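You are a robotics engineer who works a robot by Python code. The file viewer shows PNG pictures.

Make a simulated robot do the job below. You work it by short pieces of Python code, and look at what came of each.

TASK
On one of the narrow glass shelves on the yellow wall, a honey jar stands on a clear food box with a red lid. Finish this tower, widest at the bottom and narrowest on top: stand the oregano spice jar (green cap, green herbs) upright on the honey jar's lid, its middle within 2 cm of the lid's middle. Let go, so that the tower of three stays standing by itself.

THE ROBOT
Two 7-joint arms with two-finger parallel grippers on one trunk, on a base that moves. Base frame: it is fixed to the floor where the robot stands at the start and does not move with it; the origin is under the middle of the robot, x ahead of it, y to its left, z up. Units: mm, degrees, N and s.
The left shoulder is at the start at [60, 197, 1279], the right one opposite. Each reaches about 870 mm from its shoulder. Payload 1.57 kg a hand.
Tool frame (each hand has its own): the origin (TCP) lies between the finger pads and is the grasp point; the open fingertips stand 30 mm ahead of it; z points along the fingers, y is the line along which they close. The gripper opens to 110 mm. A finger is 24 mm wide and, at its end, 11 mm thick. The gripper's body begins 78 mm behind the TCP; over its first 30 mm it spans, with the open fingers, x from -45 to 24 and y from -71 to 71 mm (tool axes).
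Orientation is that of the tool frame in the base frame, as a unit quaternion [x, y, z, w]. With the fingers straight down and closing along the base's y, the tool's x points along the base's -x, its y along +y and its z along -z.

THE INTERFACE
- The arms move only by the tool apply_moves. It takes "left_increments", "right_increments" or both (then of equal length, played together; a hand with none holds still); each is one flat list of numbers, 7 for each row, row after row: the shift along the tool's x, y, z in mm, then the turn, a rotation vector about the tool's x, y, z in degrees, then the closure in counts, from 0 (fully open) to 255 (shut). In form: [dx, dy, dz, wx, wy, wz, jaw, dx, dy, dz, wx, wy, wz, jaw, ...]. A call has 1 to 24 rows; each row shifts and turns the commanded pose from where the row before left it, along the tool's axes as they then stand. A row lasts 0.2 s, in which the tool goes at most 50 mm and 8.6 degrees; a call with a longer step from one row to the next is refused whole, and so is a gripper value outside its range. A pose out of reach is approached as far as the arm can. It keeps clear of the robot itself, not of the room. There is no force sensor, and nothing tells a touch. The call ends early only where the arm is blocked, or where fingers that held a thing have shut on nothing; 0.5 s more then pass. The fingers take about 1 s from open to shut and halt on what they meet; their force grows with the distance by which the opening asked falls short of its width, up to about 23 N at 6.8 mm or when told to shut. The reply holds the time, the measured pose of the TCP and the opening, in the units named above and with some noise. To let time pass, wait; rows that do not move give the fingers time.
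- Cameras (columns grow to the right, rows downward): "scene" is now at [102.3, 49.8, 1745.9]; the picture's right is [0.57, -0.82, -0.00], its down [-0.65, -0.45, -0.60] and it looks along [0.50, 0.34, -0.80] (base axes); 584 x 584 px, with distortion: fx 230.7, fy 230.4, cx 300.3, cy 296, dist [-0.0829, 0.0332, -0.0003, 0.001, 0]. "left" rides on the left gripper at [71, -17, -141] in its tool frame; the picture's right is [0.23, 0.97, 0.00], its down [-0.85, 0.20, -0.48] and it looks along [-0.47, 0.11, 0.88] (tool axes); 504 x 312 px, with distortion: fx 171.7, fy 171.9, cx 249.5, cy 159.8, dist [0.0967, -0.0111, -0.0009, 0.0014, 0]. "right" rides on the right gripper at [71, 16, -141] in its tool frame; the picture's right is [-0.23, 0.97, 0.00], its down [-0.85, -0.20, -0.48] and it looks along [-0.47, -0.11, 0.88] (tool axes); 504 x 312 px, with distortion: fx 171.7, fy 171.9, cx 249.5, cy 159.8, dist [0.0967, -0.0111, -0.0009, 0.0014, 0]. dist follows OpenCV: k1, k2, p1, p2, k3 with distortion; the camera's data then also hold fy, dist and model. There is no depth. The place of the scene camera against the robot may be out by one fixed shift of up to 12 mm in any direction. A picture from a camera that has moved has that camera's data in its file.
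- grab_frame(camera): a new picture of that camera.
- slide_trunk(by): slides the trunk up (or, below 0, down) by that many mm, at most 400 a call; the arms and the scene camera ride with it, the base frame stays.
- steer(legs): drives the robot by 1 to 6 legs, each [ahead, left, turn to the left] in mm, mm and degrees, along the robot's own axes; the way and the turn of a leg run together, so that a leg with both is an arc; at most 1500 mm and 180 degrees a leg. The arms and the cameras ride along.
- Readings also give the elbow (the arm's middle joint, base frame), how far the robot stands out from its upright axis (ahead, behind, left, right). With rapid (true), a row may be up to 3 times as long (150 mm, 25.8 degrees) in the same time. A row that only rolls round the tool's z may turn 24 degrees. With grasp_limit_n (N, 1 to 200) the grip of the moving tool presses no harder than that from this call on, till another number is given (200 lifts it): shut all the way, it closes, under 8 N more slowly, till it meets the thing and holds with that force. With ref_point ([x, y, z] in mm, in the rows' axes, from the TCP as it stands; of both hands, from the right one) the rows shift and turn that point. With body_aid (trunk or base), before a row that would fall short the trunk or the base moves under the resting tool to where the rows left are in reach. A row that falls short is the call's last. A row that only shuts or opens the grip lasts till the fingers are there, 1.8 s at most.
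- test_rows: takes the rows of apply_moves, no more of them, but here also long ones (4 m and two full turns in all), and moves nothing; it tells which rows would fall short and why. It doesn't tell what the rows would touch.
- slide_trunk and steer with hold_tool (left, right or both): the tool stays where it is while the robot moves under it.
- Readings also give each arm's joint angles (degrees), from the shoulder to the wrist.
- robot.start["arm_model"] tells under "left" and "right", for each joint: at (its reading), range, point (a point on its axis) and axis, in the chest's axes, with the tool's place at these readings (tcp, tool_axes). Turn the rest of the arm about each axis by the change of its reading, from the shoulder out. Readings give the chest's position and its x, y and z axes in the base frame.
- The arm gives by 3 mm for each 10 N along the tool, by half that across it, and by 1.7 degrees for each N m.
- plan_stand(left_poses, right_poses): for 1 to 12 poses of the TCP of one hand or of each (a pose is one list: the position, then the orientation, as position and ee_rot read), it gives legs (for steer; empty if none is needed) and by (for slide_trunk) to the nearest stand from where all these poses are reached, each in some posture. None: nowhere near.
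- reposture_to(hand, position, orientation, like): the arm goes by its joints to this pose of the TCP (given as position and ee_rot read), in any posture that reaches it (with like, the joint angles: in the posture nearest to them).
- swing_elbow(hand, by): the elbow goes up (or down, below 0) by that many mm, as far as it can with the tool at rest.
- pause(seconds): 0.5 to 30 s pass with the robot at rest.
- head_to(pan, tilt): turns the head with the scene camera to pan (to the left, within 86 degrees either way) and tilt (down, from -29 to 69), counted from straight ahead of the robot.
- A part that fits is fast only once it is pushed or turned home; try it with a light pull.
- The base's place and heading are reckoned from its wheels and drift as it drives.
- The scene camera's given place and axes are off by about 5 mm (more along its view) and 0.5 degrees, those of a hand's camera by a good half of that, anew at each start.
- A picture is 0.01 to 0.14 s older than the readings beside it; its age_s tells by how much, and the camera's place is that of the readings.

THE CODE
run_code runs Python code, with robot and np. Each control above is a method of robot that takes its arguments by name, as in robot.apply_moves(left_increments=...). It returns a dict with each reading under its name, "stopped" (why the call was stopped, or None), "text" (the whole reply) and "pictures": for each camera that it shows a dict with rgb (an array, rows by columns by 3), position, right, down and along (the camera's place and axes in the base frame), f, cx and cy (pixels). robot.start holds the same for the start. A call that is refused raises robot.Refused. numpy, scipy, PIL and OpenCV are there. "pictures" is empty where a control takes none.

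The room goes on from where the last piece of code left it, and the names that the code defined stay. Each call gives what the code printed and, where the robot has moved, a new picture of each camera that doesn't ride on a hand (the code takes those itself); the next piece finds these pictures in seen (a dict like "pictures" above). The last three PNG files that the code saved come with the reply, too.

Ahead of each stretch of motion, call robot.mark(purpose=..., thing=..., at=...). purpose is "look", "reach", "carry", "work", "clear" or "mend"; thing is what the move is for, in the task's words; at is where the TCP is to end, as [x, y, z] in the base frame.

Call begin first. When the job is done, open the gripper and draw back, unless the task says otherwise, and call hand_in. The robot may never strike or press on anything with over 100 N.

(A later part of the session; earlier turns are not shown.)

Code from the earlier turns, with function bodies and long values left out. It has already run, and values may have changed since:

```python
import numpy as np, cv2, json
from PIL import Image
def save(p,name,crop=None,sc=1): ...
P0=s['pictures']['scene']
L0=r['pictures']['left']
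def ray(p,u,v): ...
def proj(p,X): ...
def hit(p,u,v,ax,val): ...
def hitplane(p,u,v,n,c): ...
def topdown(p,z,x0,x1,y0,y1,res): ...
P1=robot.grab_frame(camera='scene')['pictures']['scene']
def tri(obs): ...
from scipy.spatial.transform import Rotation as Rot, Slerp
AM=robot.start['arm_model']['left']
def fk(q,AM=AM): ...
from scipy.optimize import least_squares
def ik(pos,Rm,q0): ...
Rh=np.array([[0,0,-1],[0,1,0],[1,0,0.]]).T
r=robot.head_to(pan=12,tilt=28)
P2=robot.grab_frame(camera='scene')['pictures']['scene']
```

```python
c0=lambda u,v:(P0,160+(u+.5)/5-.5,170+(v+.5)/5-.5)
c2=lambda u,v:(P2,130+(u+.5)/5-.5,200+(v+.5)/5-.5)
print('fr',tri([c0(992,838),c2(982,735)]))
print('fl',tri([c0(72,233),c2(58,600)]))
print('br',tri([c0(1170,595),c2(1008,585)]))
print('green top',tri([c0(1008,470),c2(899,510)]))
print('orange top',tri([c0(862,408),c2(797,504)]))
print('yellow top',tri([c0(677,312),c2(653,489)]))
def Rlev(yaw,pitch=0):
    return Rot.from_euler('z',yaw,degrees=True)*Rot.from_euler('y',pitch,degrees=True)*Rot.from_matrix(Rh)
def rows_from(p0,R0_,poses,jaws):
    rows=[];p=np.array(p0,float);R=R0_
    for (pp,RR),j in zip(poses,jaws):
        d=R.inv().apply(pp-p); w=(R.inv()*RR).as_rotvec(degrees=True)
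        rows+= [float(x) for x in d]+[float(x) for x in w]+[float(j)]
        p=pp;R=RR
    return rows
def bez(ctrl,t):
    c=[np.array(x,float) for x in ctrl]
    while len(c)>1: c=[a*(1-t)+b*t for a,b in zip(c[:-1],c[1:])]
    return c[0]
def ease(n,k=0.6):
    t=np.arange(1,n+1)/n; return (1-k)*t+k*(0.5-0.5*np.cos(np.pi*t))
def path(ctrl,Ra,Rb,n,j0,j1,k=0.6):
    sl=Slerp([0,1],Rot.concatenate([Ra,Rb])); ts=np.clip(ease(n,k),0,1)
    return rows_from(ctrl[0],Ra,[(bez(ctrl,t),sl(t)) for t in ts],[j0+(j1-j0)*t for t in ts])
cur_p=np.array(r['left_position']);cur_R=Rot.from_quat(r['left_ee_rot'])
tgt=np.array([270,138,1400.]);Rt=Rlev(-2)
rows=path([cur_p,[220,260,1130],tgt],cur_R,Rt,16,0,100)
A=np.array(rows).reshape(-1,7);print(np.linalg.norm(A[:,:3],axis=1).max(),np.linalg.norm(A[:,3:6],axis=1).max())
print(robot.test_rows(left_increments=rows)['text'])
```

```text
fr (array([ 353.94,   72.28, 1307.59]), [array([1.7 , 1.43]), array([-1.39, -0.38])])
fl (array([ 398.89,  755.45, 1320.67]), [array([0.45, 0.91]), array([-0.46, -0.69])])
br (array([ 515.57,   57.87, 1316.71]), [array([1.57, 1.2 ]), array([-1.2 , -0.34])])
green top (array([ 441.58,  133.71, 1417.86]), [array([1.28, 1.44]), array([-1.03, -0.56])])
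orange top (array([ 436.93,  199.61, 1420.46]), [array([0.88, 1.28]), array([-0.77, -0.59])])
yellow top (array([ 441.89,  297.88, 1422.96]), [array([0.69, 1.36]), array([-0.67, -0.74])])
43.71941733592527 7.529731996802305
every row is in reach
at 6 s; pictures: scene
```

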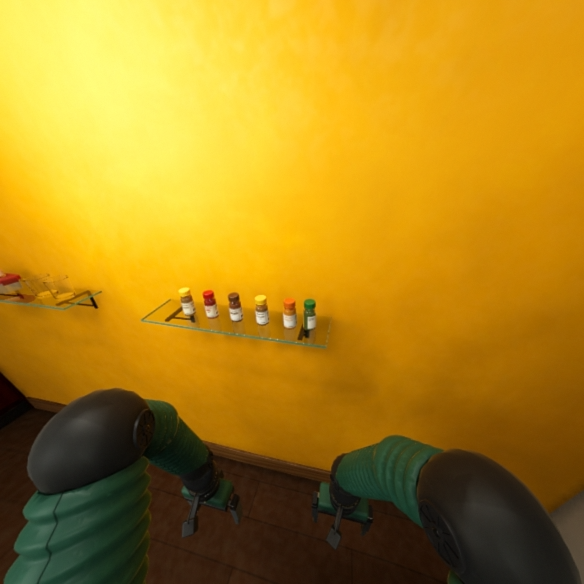

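```python
tgt=np.array([260,139,1390.]);Rt=Rlev(-2)
rows=path([cur_p,[210,260,1140],tgt],cur_R,Rt,16,0,100)
robot.mark(purpose='reach',thing='oregano spice jar',at=tgt.tolist())
r=robot.apply_moves(left_increments=rows); print(r['text'],r['stopped'])
cmd_p,cmd_R=tgt,Rt
def grab(cam,n=4):
    ps=[robot.grab_frame(camera=cam)['pictures'][cam] for _ in range(n)]
    p=dict(ps[-1]); p['rgb']=np.mean([q['rgb'] for q in ps],0).round().astype(np.uint8)
    for k in('position','right','down','along'): p[k]=np.mean([q[k] for q in ps],0)
    return p
L1=grab('left',2);P3=grab('scene',1)
def frontal(p,xp,y0,y1,z0,z1,res,grid=10,gam=1.0):
    ys=np.arange(y1,y0,-res);zs=np.arange(z1,z0,-res)
    Z,Y=np.meshgrid(zs,ys,indexing='ij')
    W=np.stack([np.full(Z.size,xp),Y.ravel(),Z.ravel()],1).astype(float)
    uv=proj(p,W).reshape(Z.shape+(2,)).astype(np.float32)
    im=cv2.remap(p['rgb'],uv[...,0],uv[...,1],cv2.INTER_CUBIC)
    im=(255*(im/255.)**gam).astype(np.uint8)
    for y in range(int(np.ceil(y0/grid))*grid,int(y1),grid):
        c=int(round((y1-y)/res)); cv2.line(im,(c,0),(c,12),(255,255,255),1)
        if y%(2*grid)==0: cv2.putText(im,str(y),(c-14,26),0,0.45,(0,0,255),1)
        for z in range(int(np.ceil(z0/grid))*grid,int(z1),grid):
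            cv2.circle(im,(c,int(round((z1-z)/res))),1,(0,255,255),-1)
    for z in range(int(np.ceil(z0/grid))*grid,int(z1),grid):
        c=int(round((z1-z)/res)); cv2.line(im,(0,c),(12,c),(255,255,255),1); cv2.putText(im,str(z),(14,c+4),0,0.45,(0,0,255),1)
    return im
Image.fromarray(cv2.resize(L1['rgb'][::-1,::-1].copy(),None,fx=2.5,fy=2.5,interpolation=cv2.INTER_CUBIC)).save('a.png')
Image.fromarray(frontal(L1,441,30,330,1280,1460,0.25)).save('b.png')
```

```text
time_s: 10.5
left_position: [256.0, 139.1, 1390.0]
left_ee_rot: [0.014, 0.707, -0.013, 0.707]
left_width: 68.0
left_joint angles: [20.7, 6.2, 38.6, 129.9, 27.4, -49.6, -22.8]
left_elbow: [-209.1, 252.0, 1583.2]
right_position: [25.2, 12.6, 998.1]
right_ee_rot: [0.043, 0.999, 0.0, -0.001]
right_width: 109.9
right_joint angles: [-23.1, 35.2, 6.5, 121.4, -9.4, 23.8, 37.1]
right_elbow: [-111.1, -66.3, 1514.3]
left joints allow a turn about the tool's z of: [150.0, -310.0]
trunk travel left (down, up): [-774.0, 216.0]
robot x, y, heading: [-350.4, 65.8, -5.0]
stands out: [631.0, 311.0, 284.0, 285.0]
chest position: [-349.0, 67.7, 1278.2]
chest axes: [[0.9963, -0.0859, -0.0018], [0.0859, 0.9963, -0.0005], [0.0018, 0.0003, 1.0]]
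head pan, tilt: [12.0, 27.9] None
at 10 s; pictures: scene, a.png, b.png
```

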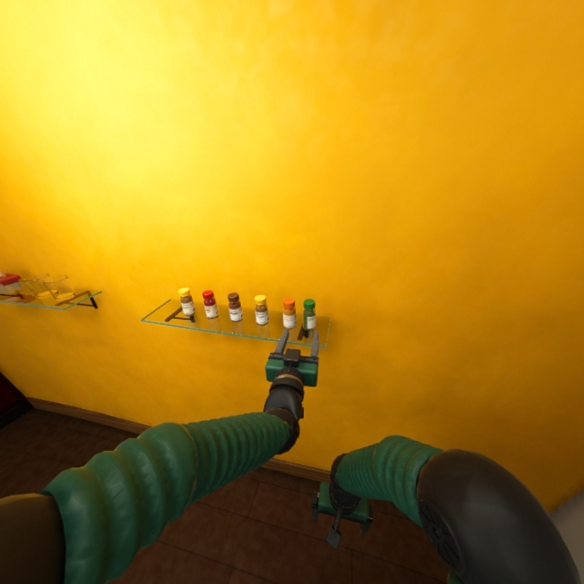

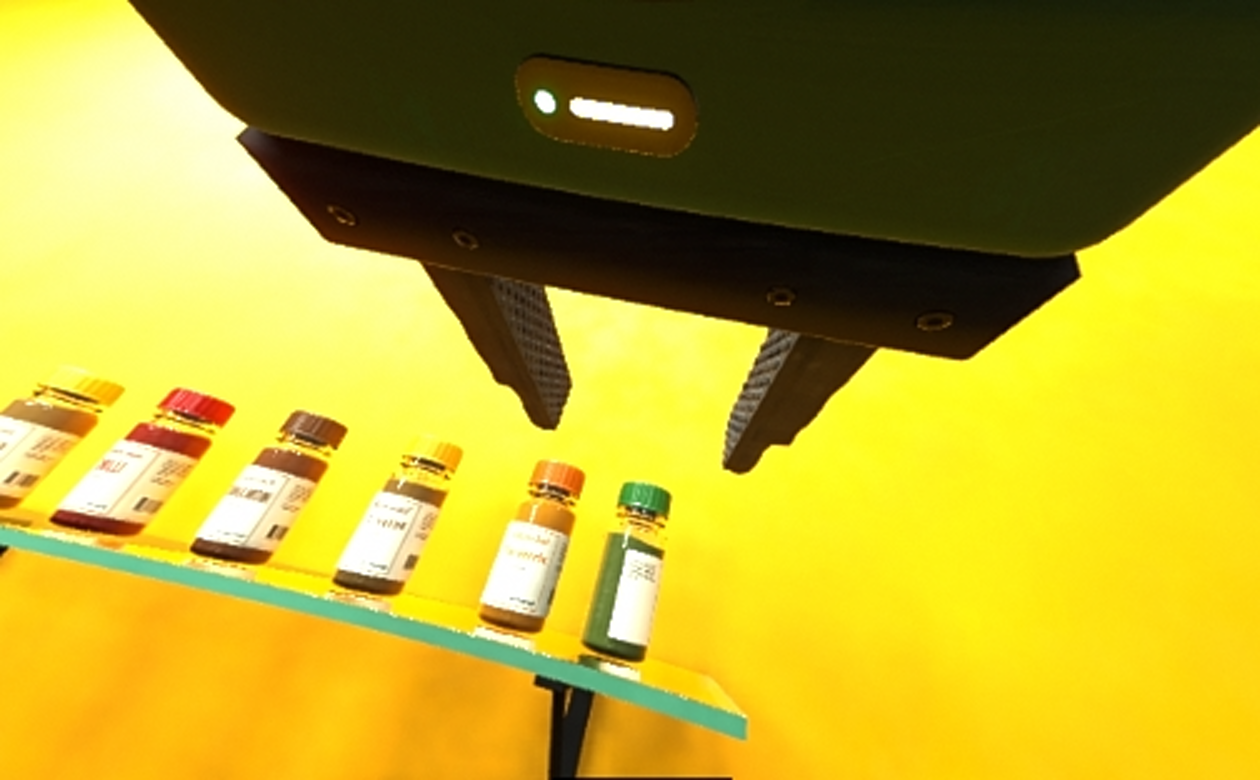

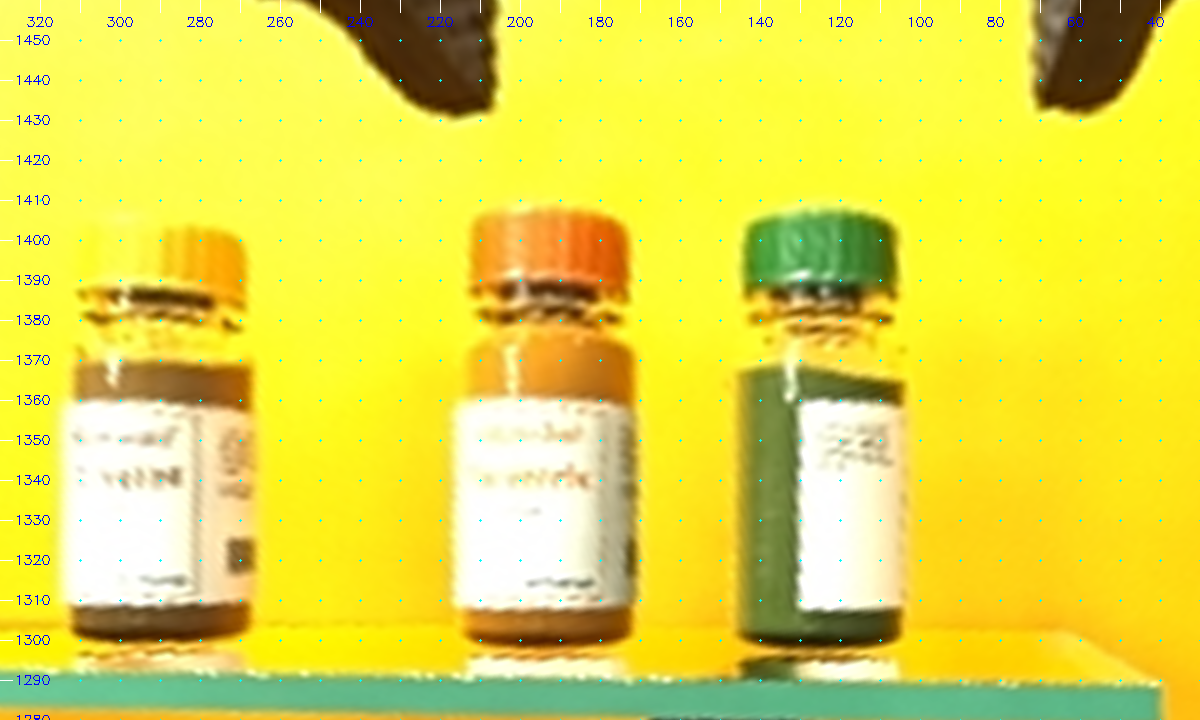

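```python
def pose(r): return np.array(r['left_position']),Rot.from_quat(r['left_ee_rot'])
def overlay(p,pts,crop,sc,name,gam=1.0,col=(255,0,255)):
    im=cv2.resize(np.ascontiguousarray(p['rgb'][crop[1]:crop[3],crop[0]:crop[2]]),None,fx=sc,fy=sc,interpolation=cv2.INTER_CUBIC)
    im=(255*(im/255.)**gam).astype(np.uint8)
    if len(pts):
      for u,v in proj(p,pts):
        cv2.circle(im,(int(round((u-crop[0]+.5)*sc-.5)),int(round((v-crop[1]+.5)*sc-.5))),2,col,-1)
    Image.fromarray(im).save(name)
def fingers(r):
    p,R=pose(r);w=r['left_width']/2
    return p+R.apply([[x,s*y,z] for s in(1,-1) for x in(12,-12) for y in (w,w+11) for z in (30,0,-30)])
r1=r
overlay(P3,fingers(r),(255,290,335,390),12,'a.png',0.8)
overlay(L1,fingers(r),(140,100,350,220),6,'b.png',0.6)
print(L1['position'],pose(r)[0]+pose(r)[1].apply([71,-17,-141]))
```

```text
[ 113.2  127.5 1320. ] [ 114.46  127.6  1318.98]
at 10 s; pictures: a.png, b.png
```

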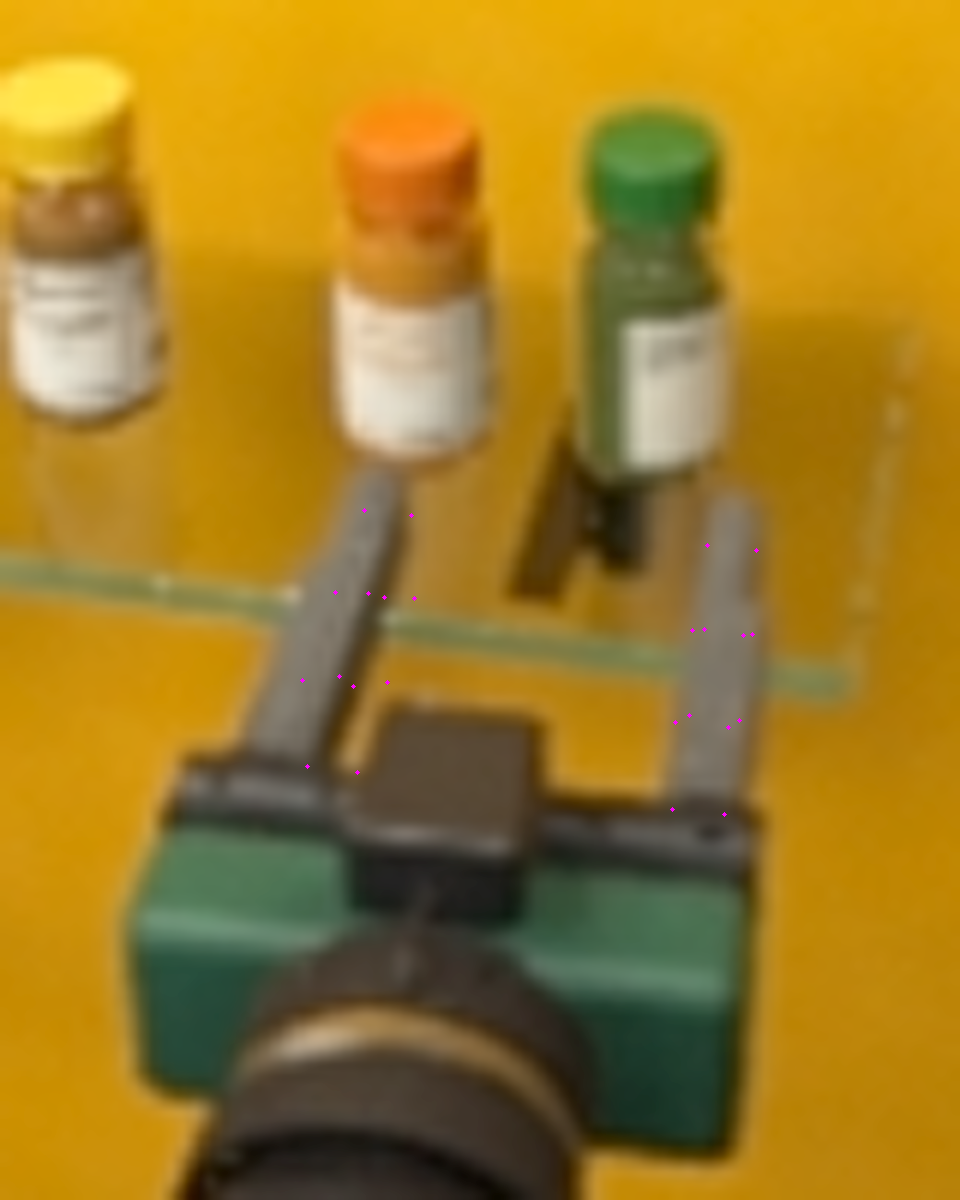

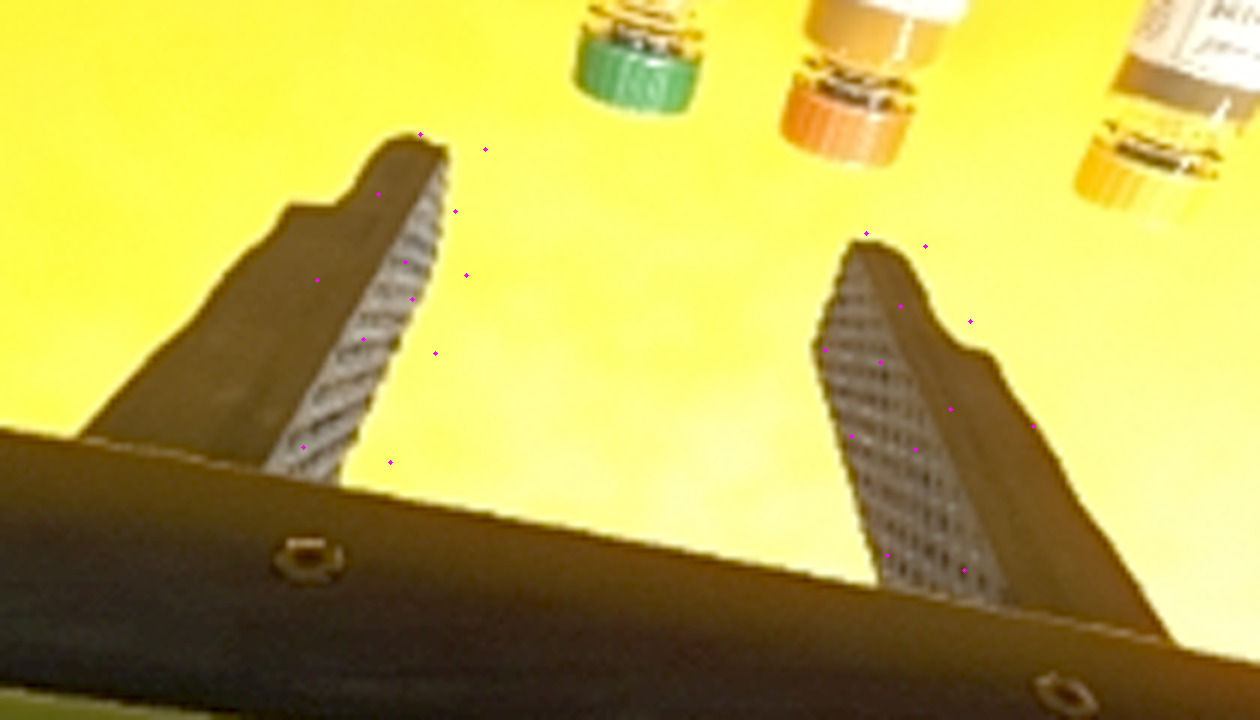

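```python
def planeview(p,O,ea,eb,a0,a1,b0,b1,res,grid=10,gam=1.0):
    # columns: a from a0 to a1, rows: b from b0 to b1
    sa=np.sign(a1-a0);sb=np.sign(b1-b0)
    as_=np.arange(a0,a1,res*sa);bs=np.arange(b0,b1,res*sb)
    B,A=np.meshgrid(bs,as_,indexing='ij')
    W=np.array(O,float)+A.reshape(-1,1)*np.array(ea,float)+B.reshape(-1,1)*np.array(eb,float)
    uv=proj(p,W).reshape(B.shape+(2,)).astype(np.float32)
    im=cv2.remap(p['rgb'],uv[...,0],uv[...,1],cv2.INTER_CUBIC)
    im=(255*(im/255.)**gam).astype(np.uint8)
    if grid:
        ga=range(int(np.ceil(min(a0,a1)/grid))*grid,int(max(a0,a1)),grid);gb=range(int(np.ceil(min(b0,b1)/grid))*grid,int(max(b0,b1)),grid)
        for a in ga:
            c=int(round(abs(a-a0)/res))
            if a%(2*grid)==0 or grid/res>45: cv2.putText(im,str(a),(c-12,14),0,0.45,(0,0,255),1)
            for b in gb: cv2.circle(im,(c,int(round(abs(b-b0)/res))),2,(0,160,255),-1)
        for b in gb: cv2.putText(im,str(b),(2,int(round(abs(b-b0)/res))+4),0,0.45,(0,0,255),1)
    return im
def toolcam(p):
    # camera expressed in nominal tool frame
    q=dict(p);q.update(TC);return q
# tool-frame camera from averaged readings
def rel(p,r):
    pp,R=pose(r);return dict(position=R.inv().apply(p['position']-pp),**{k:R.inv().apply(p[k]) for k in('right','down','along')})
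np.set_printoptions(precision=4,suppress=True)
print(rel(L0,robot.start));print(rel(L1,r1))
a,b=rel(L0,robot.start),rel(L1,r1)
TC={k:(a[k]+b[k])/2 for k in a};TC['position']=np.array([71,-17,-141.])
ims=[planeview(toolcam(p),[12,0,0],[0,1,0],[0,0,1],90,-90,40,-40,0.15,gam=0.6) for p in (L0,L1)]
Image.fromarray(np.vstack(ims)).save('a.png')
np.set_printoptions(precision=2,suppress=True)
```

```text
{'position': array([  72.6814,  -15.8814, -140.6234]), 'right': array([ 0.2274,  0.9737, -0.001 ]), 'down': array([-0.8548,  0.1992, -0.4791]), 'along': array([-0.4664,  0.1099,  0.8778])}
{'position': array([  69.9797,  -17.142 , -142.2512]), 'right': array([ 0.2258,  0.9742, -0.001 ]), 'down': array([-0.8557,  0.1977, -0.4783]), 'along': array([-0.4658,  0.1088,  0.8782])}
at 10 s; pictures: a.png
```

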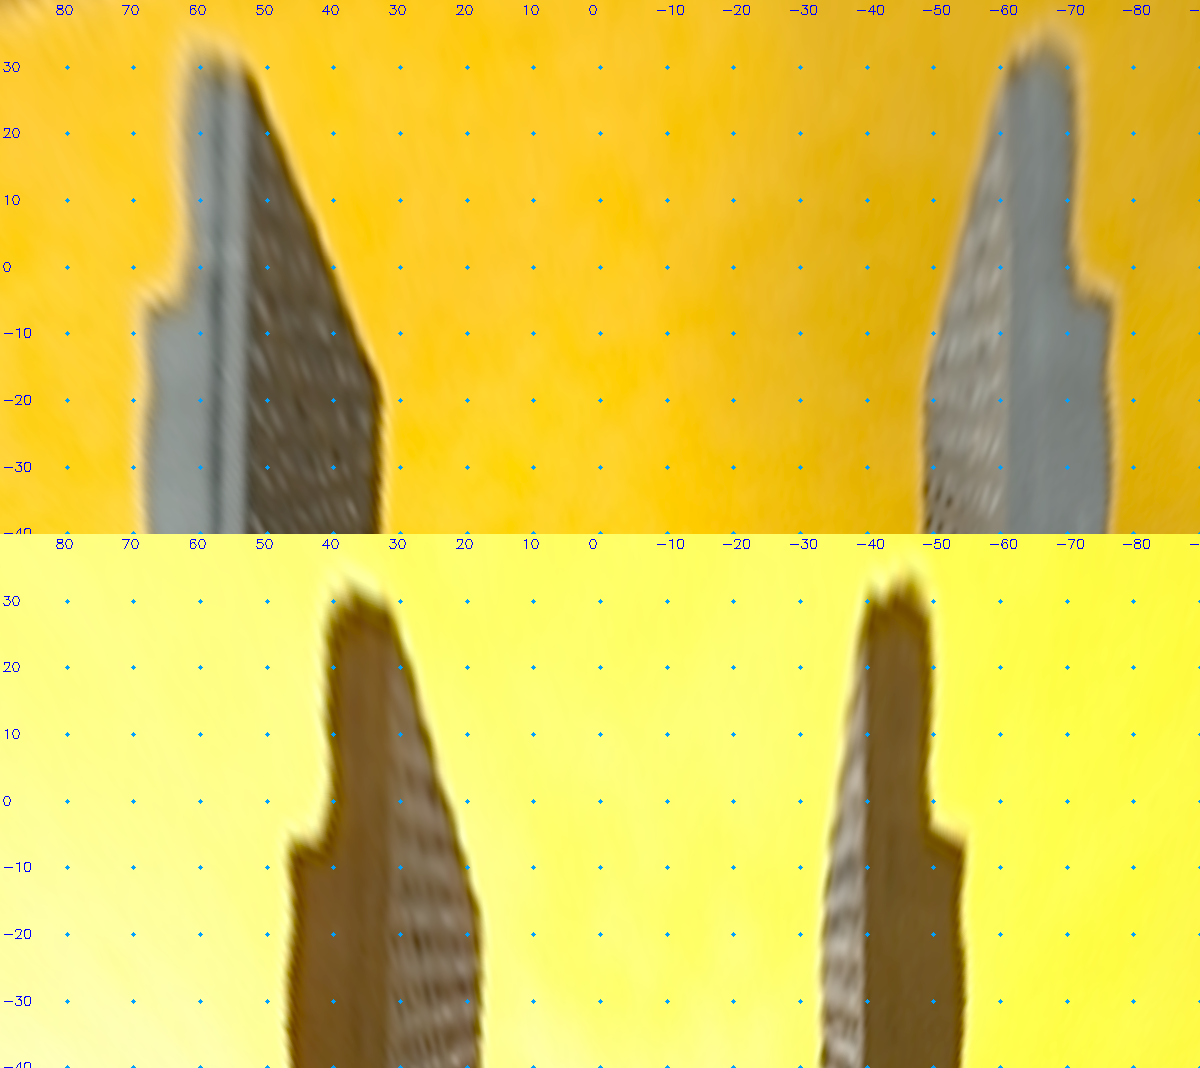

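```python
CAMT=np.array([69.7,-12.9,-139.5])
Mtc=np.stack([TC['right'],TC['down'],TC['along']],1)
def handpic(n=4):
    p=grab('left',n)
    M=np.stack([p['right'],p['down'],p['along']],1)
    R=Rot.from_matrix(M@np.linalg.inv(Mtc))
    p['R']=R;p['tcp']=p['position']-R.apply([71,-17,-141]);p['position']=p['tcp']+R.apply(CAMT)
    return p
H1=handpic();print(H1['tcp'],(H1['R']*Rlev(0).inv()).as_rotvec(degrees=True))
tgt=np.array([375,131,1369.])
rows=path([H1['tcp'],tgt],Rt,Rt,5,100,126)
robot.mark(purpose='reach',thing='oregano spice jar',at=tgt.tolist())
r=robot.apply_moves(left_increments=rows); print(r['left_position'],r['left_ee_rot'],r['left_width'],r['stopped'])
H2=handpic();print(H2['tcp'],(H2['R']*Rlev(0).inv()).as_rotvec(degrees=True))
def up(p,name,sc=2.5): Image.fromarray(cv2.resize(p['rgb'][::-1,::-1].copy(),None,fx=sc,fy=sc,interpolation=cv2.INTER_CUBIC)).save(name)
up(H2,'a.png')
Image.fromarray(np.hstack([planeview(h,[443,0,0],[0,1,0],[0,0,1],230,90,1420,1280,0.2) for h in(H1,H2)])).save('b.png')
```

```text
[ 254.78  138.92 1390.97] [ 0.13  0.03 -2.19]
[377.5, 131.3, 1370.1] [0.015, 0.706, -0.013, 0.708] 56.9 None
[ 377.63  132.84 1369.15] [ 0.1  -0.26 -2.21]
at 12 s; pictures: scene, a.png, b.png
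```

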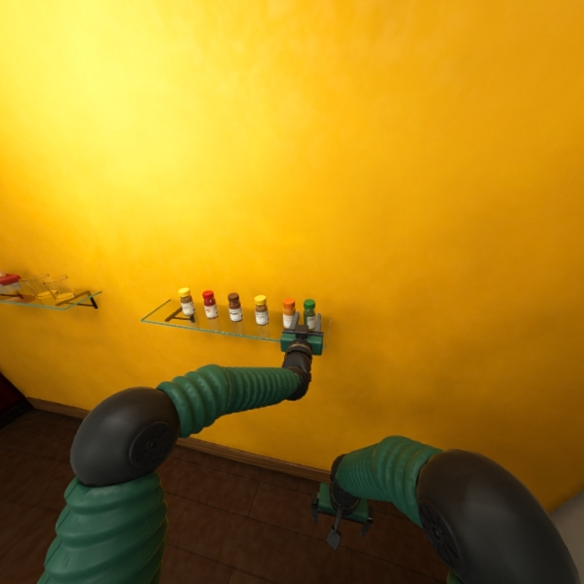

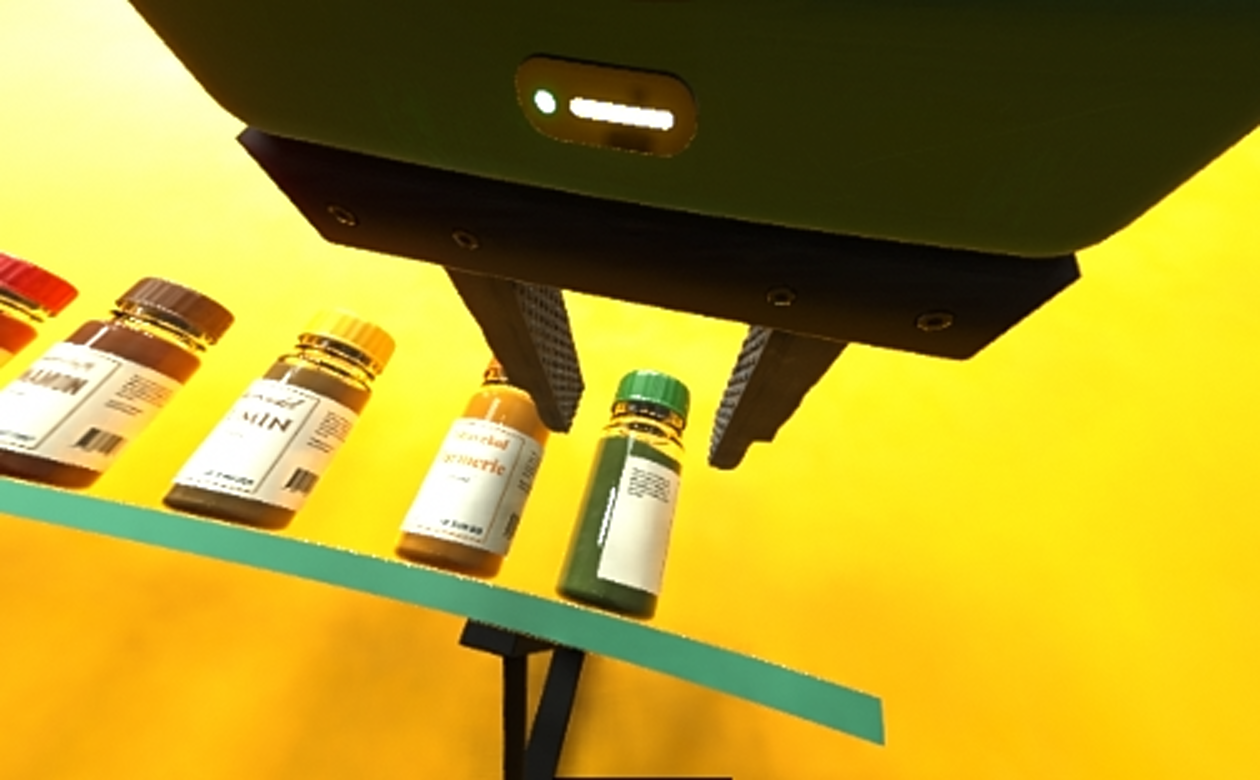

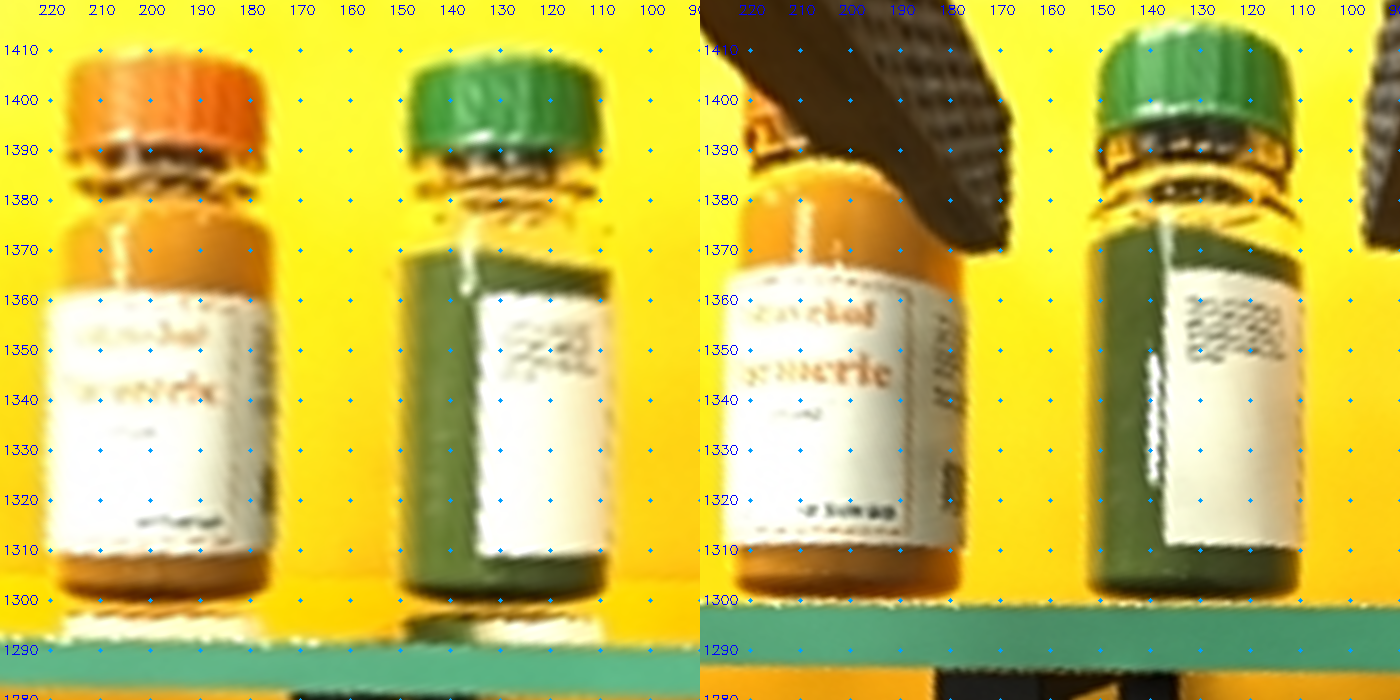

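```python
tgt=np.array([439,130.6,1359.])
rows=path([H2['tcp'],[408,131.7,1360],tgt],Rt,Rt,5,126,126)
robot.mark(purpose='reach',thing='oregano spice jar',at=tgt.tolist())
r=robot.apply_moves(left_increments=rows+[0,0,0,0,0,0,126]+[0,0,0,0,0,0,255],grasp_limit_n=16); print(r['text'],r['stopped'])
H3=handpic();print(H3['tcp'],(H3['R']*Rlev(0).inv()).as_rotvec(degrees=True))
r3=r
up(H3,'a.png')
Image.fromarray(np.hstack([planeview(h,[441,0,0],[0,1,0],[0,0,1],230,90,1420,1280,0.2) for h in(H2,H3)])).save('b.png')
P4=grab('scene',2);overlay(P4,[],(270,285,350,365),12,'c.png',0.8)
```

```text
time_s: 14.3
left_position: [439.8, 127.3, 1359.1]
left_ee_rot: [0.014, 0.707, -0.014, 0.707]
left_width: 42.9
left_joint angles: [13.5, 40.2, 33.6, 89.3, 22.5, -42.6, -38.7]
left_elbow: [-51.8, 272.4, 1499.7]
right_position: [25.4, 12.7, 998.1]
right_ee_rot: [0.043, 0.999, 0.0, -0.001]
right_width: 109.9
right_joint angles: [-23.2, 35.2, 6.5, 121.6, -9.5, 23.7, 37.1]
right_elbow: [-114.8, -64.9, 1512.3]
left joints allow a turn about the tool's z of: [170.0, -320.0]
trunk travel left (down, up): [-774.0, 216.0]
robot x, y, heading: [-350.4, 65.8, -5.0]
stands out: [815.0, 311.0, 297.0, 285.0]
chest position: [-350.8, 68.3, 1278.7]
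chest axes: [[0.9963, -0.0859, -0.0026], [0.0859, 0.9963, -0.0005], [0.0026, 0.0003, 1.0]]
head pan, tilt: [12.0, 27.9] None
[ 439.02  128.47 1358.96] [-0.12  0.04 -2.26]
at 14 s; pictures: scene, a.png, b.png, c.png
```

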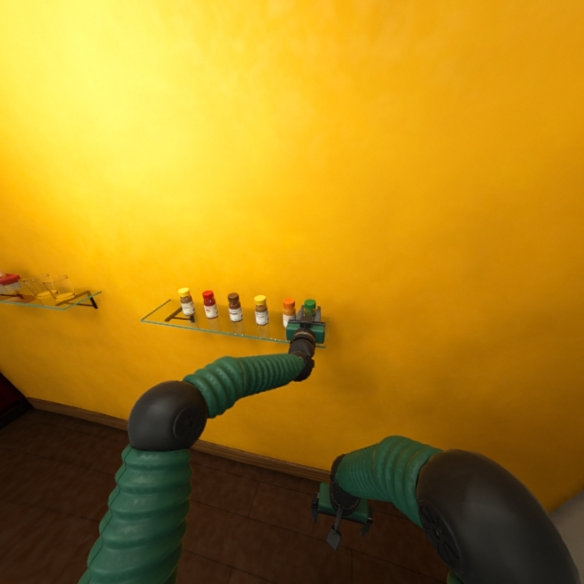

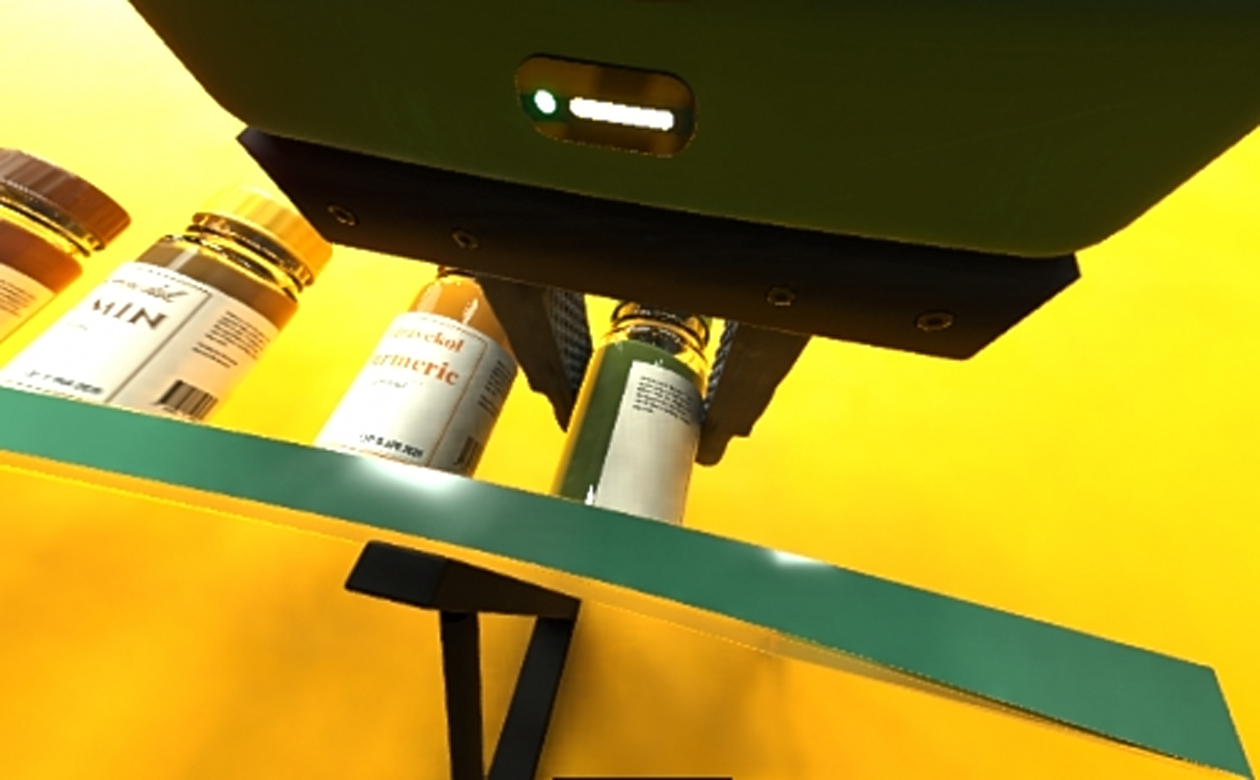

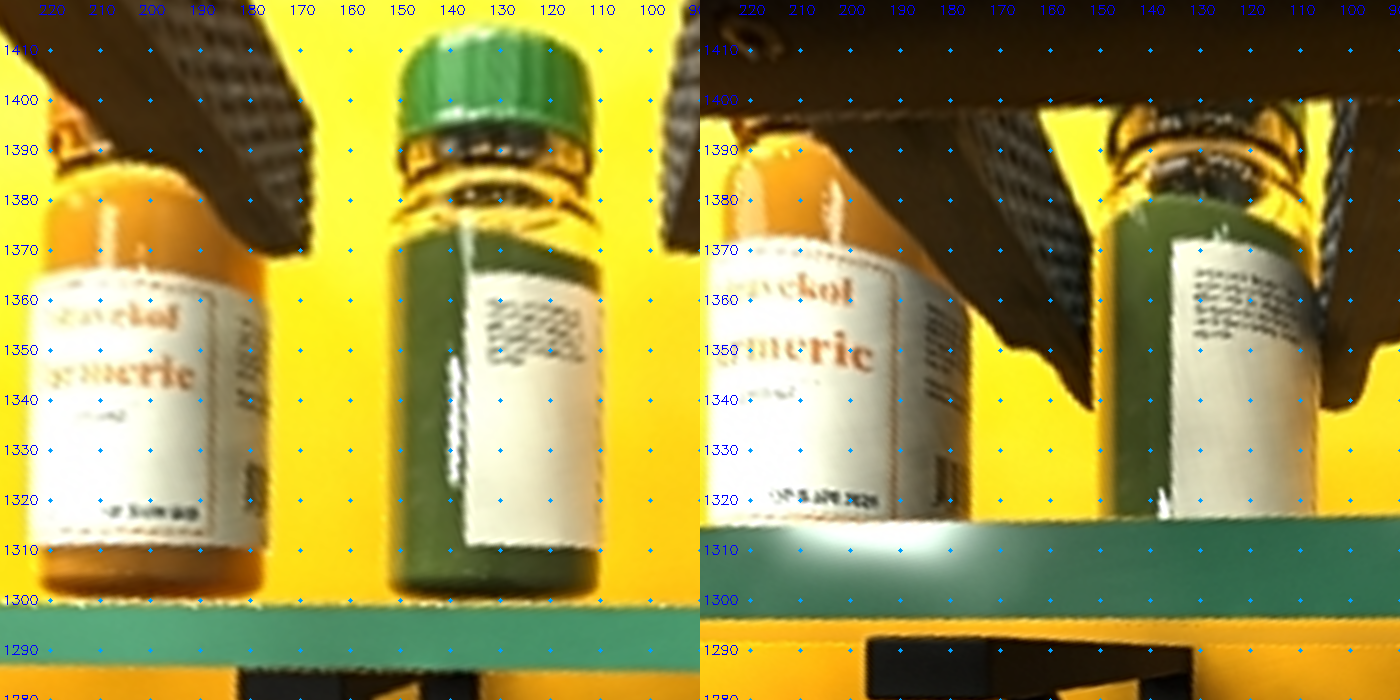

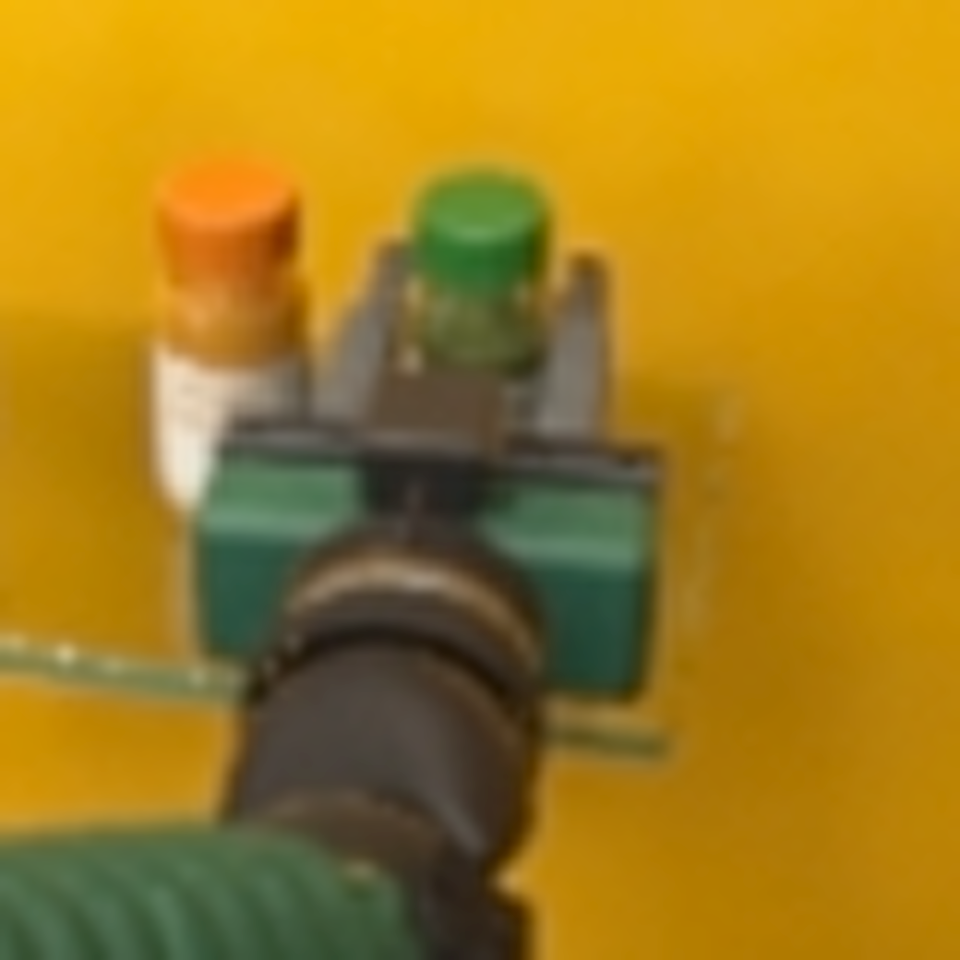

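```python
for c in (420,440,460):
    print(c,hitplane(P0,65,104,[1,-0.083,0],c),hitplane(P1,736/2,212/2,[1,-0.083,0],c))
overlay(P1,[],(330,90,420,190),10,'a.png',0.8)
overlay(P2,[],(0,240,120,320),10,'b.png',0.8)
```

```text
420 [ 556.99 1650.5  1475.51] [ 557.55 1657.22 1485.25]
440 [ 585.25 1749.97 1458.7 ] [ 584.29 1738.4  1471.55]
460 [ 613.5  1849.45 1441.9 ] [ 611.02 1819.57 1457.86]
at 14 s; pictures: a.png, b.png
```

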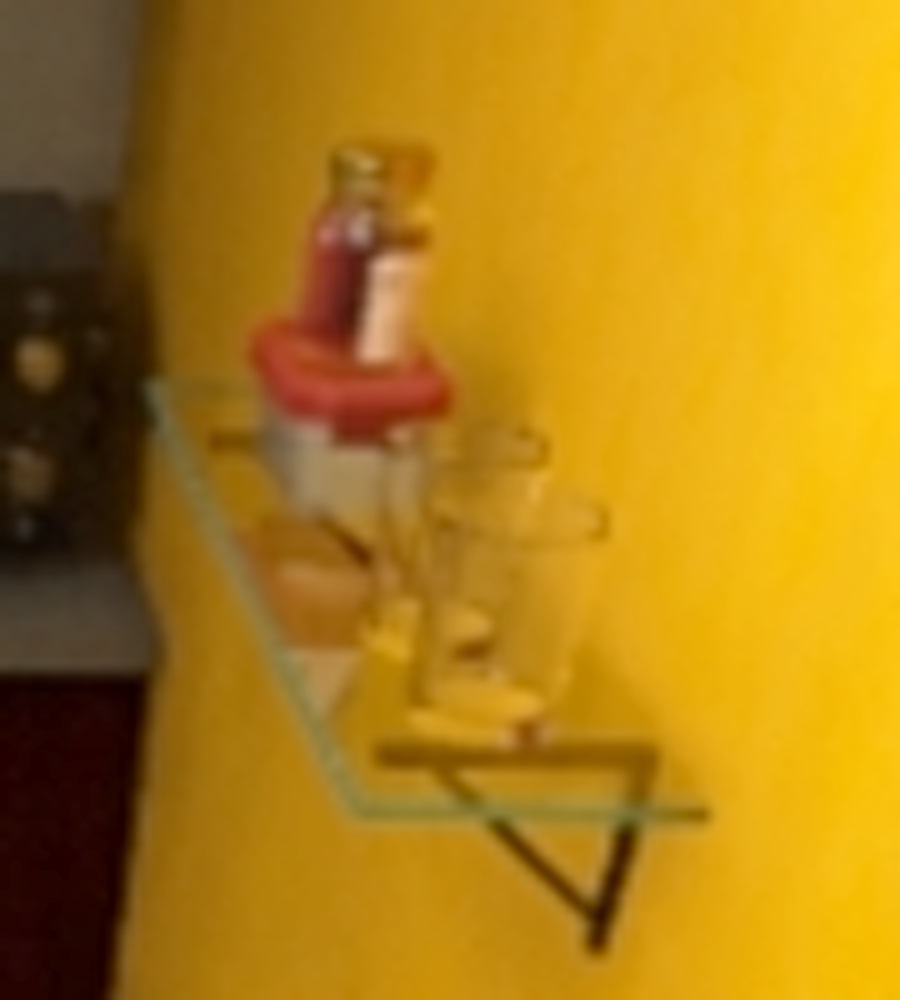

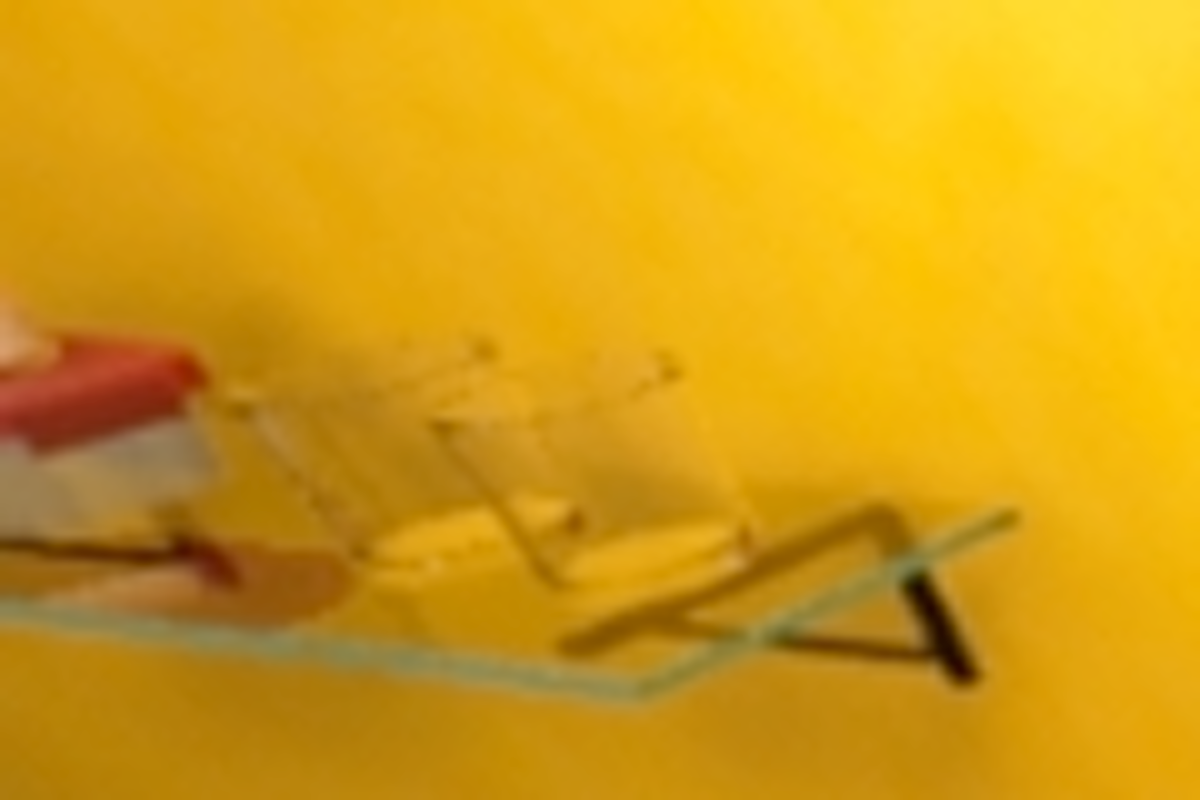

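```python
tgt=np.array([272,185,1575.])
rows=path([H3['tcp'],[436,127,1425],[300,128,1450],tgt],Rt,Rlev(-4.7),10,255,255)
A=np.array(rows).reshape(-1,7);print(np.linalg.norm(A[:,:3],axis=1))
t=robot.test_rows(left_increments=rows)['text'];print(t)
assert 'every row' in t
robot.mark(purpose='carry',thing='oregano spice jar',at=tgt.tolist())
r=robot.apply_moves(left_increments=rows); print(r['text'],r['stopped'])
H4=handpic(2);print(H4['tcp'],(H4['R']*Rlev(0).inv()).as_rotvec(degrees=True))
up(H4,'a.png')
def tcam(p):
    q=toolcam(p);q['position']=CAMT;return q
def held(h): return planeview(tcam(h),[0,0,0],[0,1,0],[-1,0,0],50,-50,45,-95,0.15)
Image.fromarray(np.hstack([held(H3),held(H4)])).save('b.png')
```

```text
[10.62 16.12 22.79 30.48 37.07 40.49 40.31 37.12 31.18 22.23]
every row is in reach
time_s: 17.3
left_position: [324.2, 147.2, 1484.0]
left_ee_rot: [0.025, 0.708, -0.025, 0.705]
left_width: 0.0
left_joint angles: [22.7, 7.9, 35.7, 108.2, 29.0, -28.8, -30.6]
left_elbow: [-200.6, 263.3, 1581.6]
right_position: [25.3, 12.7, 998.1]
right_ee_rot: [0.043, 0.999, 0.0, -0.001]
right_width: 109.9
right_joint angles: [-23.1, 35.3, 6.5, 121.5, -9.5, 23.7, 37.1]
right_elbow: [-114.8, -64.9, 1512.3]
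left joints allow a turn about the tool's z of: [150.0, -320.0]
trunk travel left (down, up): [-775.0, 215.0]
robot x, y, heading: [-350.4, 65.8, -5.0]
stands out: [697.0, 311.0, 286.0, 285.0]
chest position: [-350.1, 67.4, 1278.4]
chest axes: [[0.9963, -0.0859, -0.0019], [0.0859, 0.9963, -0.0006], [0.002, 0.0004, 1.0]]
head pan, tilt: [12.0, 27.9]
stopped in row 7 (left hand): the held thing left the tool; the commanded pose is now the measured one stopped in row 7 (left hand): the held thing left the tool; the commanded pose is now the measured one
[ 323.29  147.76 1484.23] [-0.07  0.19 -4.14]
at 17 s; pictures: scene, a.png, b.png
```

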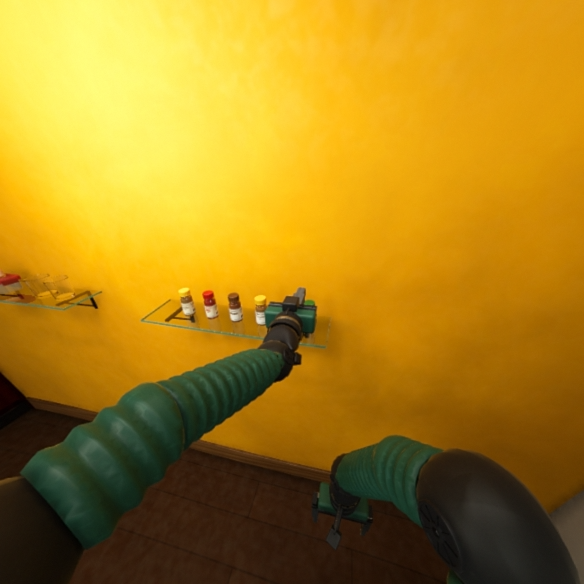

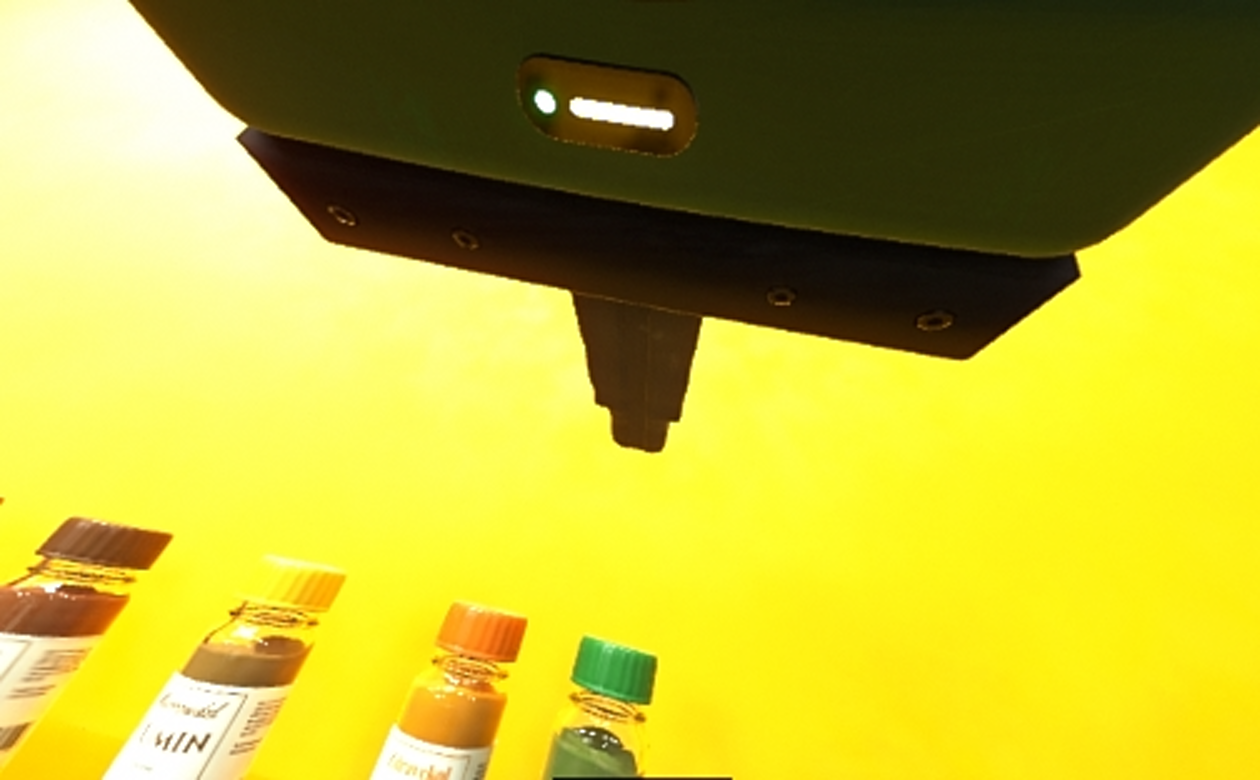

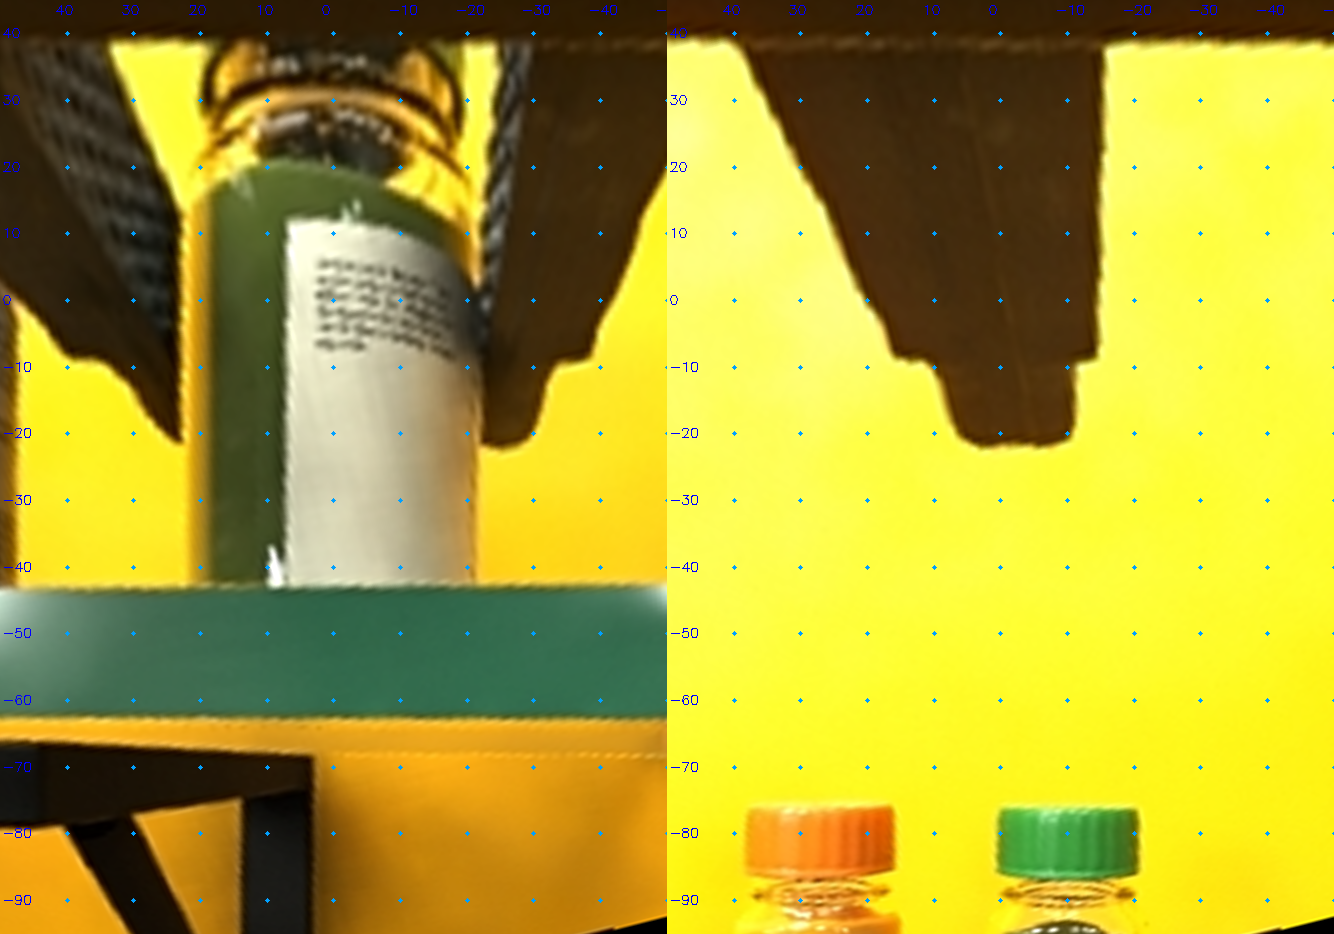

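```python
H4=handpic(4)
Image.fromarray(np.hstack([planeview(h,[441,0,0],[0,1,0],[0,0,1],230,90,1420,1280,0.2) for h in(H1,H4)])).save('b.png')
P5=grab('scene',4)
overlay(P5,[],(270,280,340,350),8,'c1.png',0.8);overlay(P4,[],(270,280,340,350),8,'c2.png',0.8);overlay(P3,[],(270,280,340,350),8,'c3.png',0.8)
Image.fromarray(np.hstack([np.array(Image.open(f)) for f in('c3.png','c2.png','c1.png')])).save('c.png')
overlay(P1,[],(470,330,584,450),10,'a.png',0.8)
```

```text
at 17 s; pictures: c3.png, c.png, a.png
```

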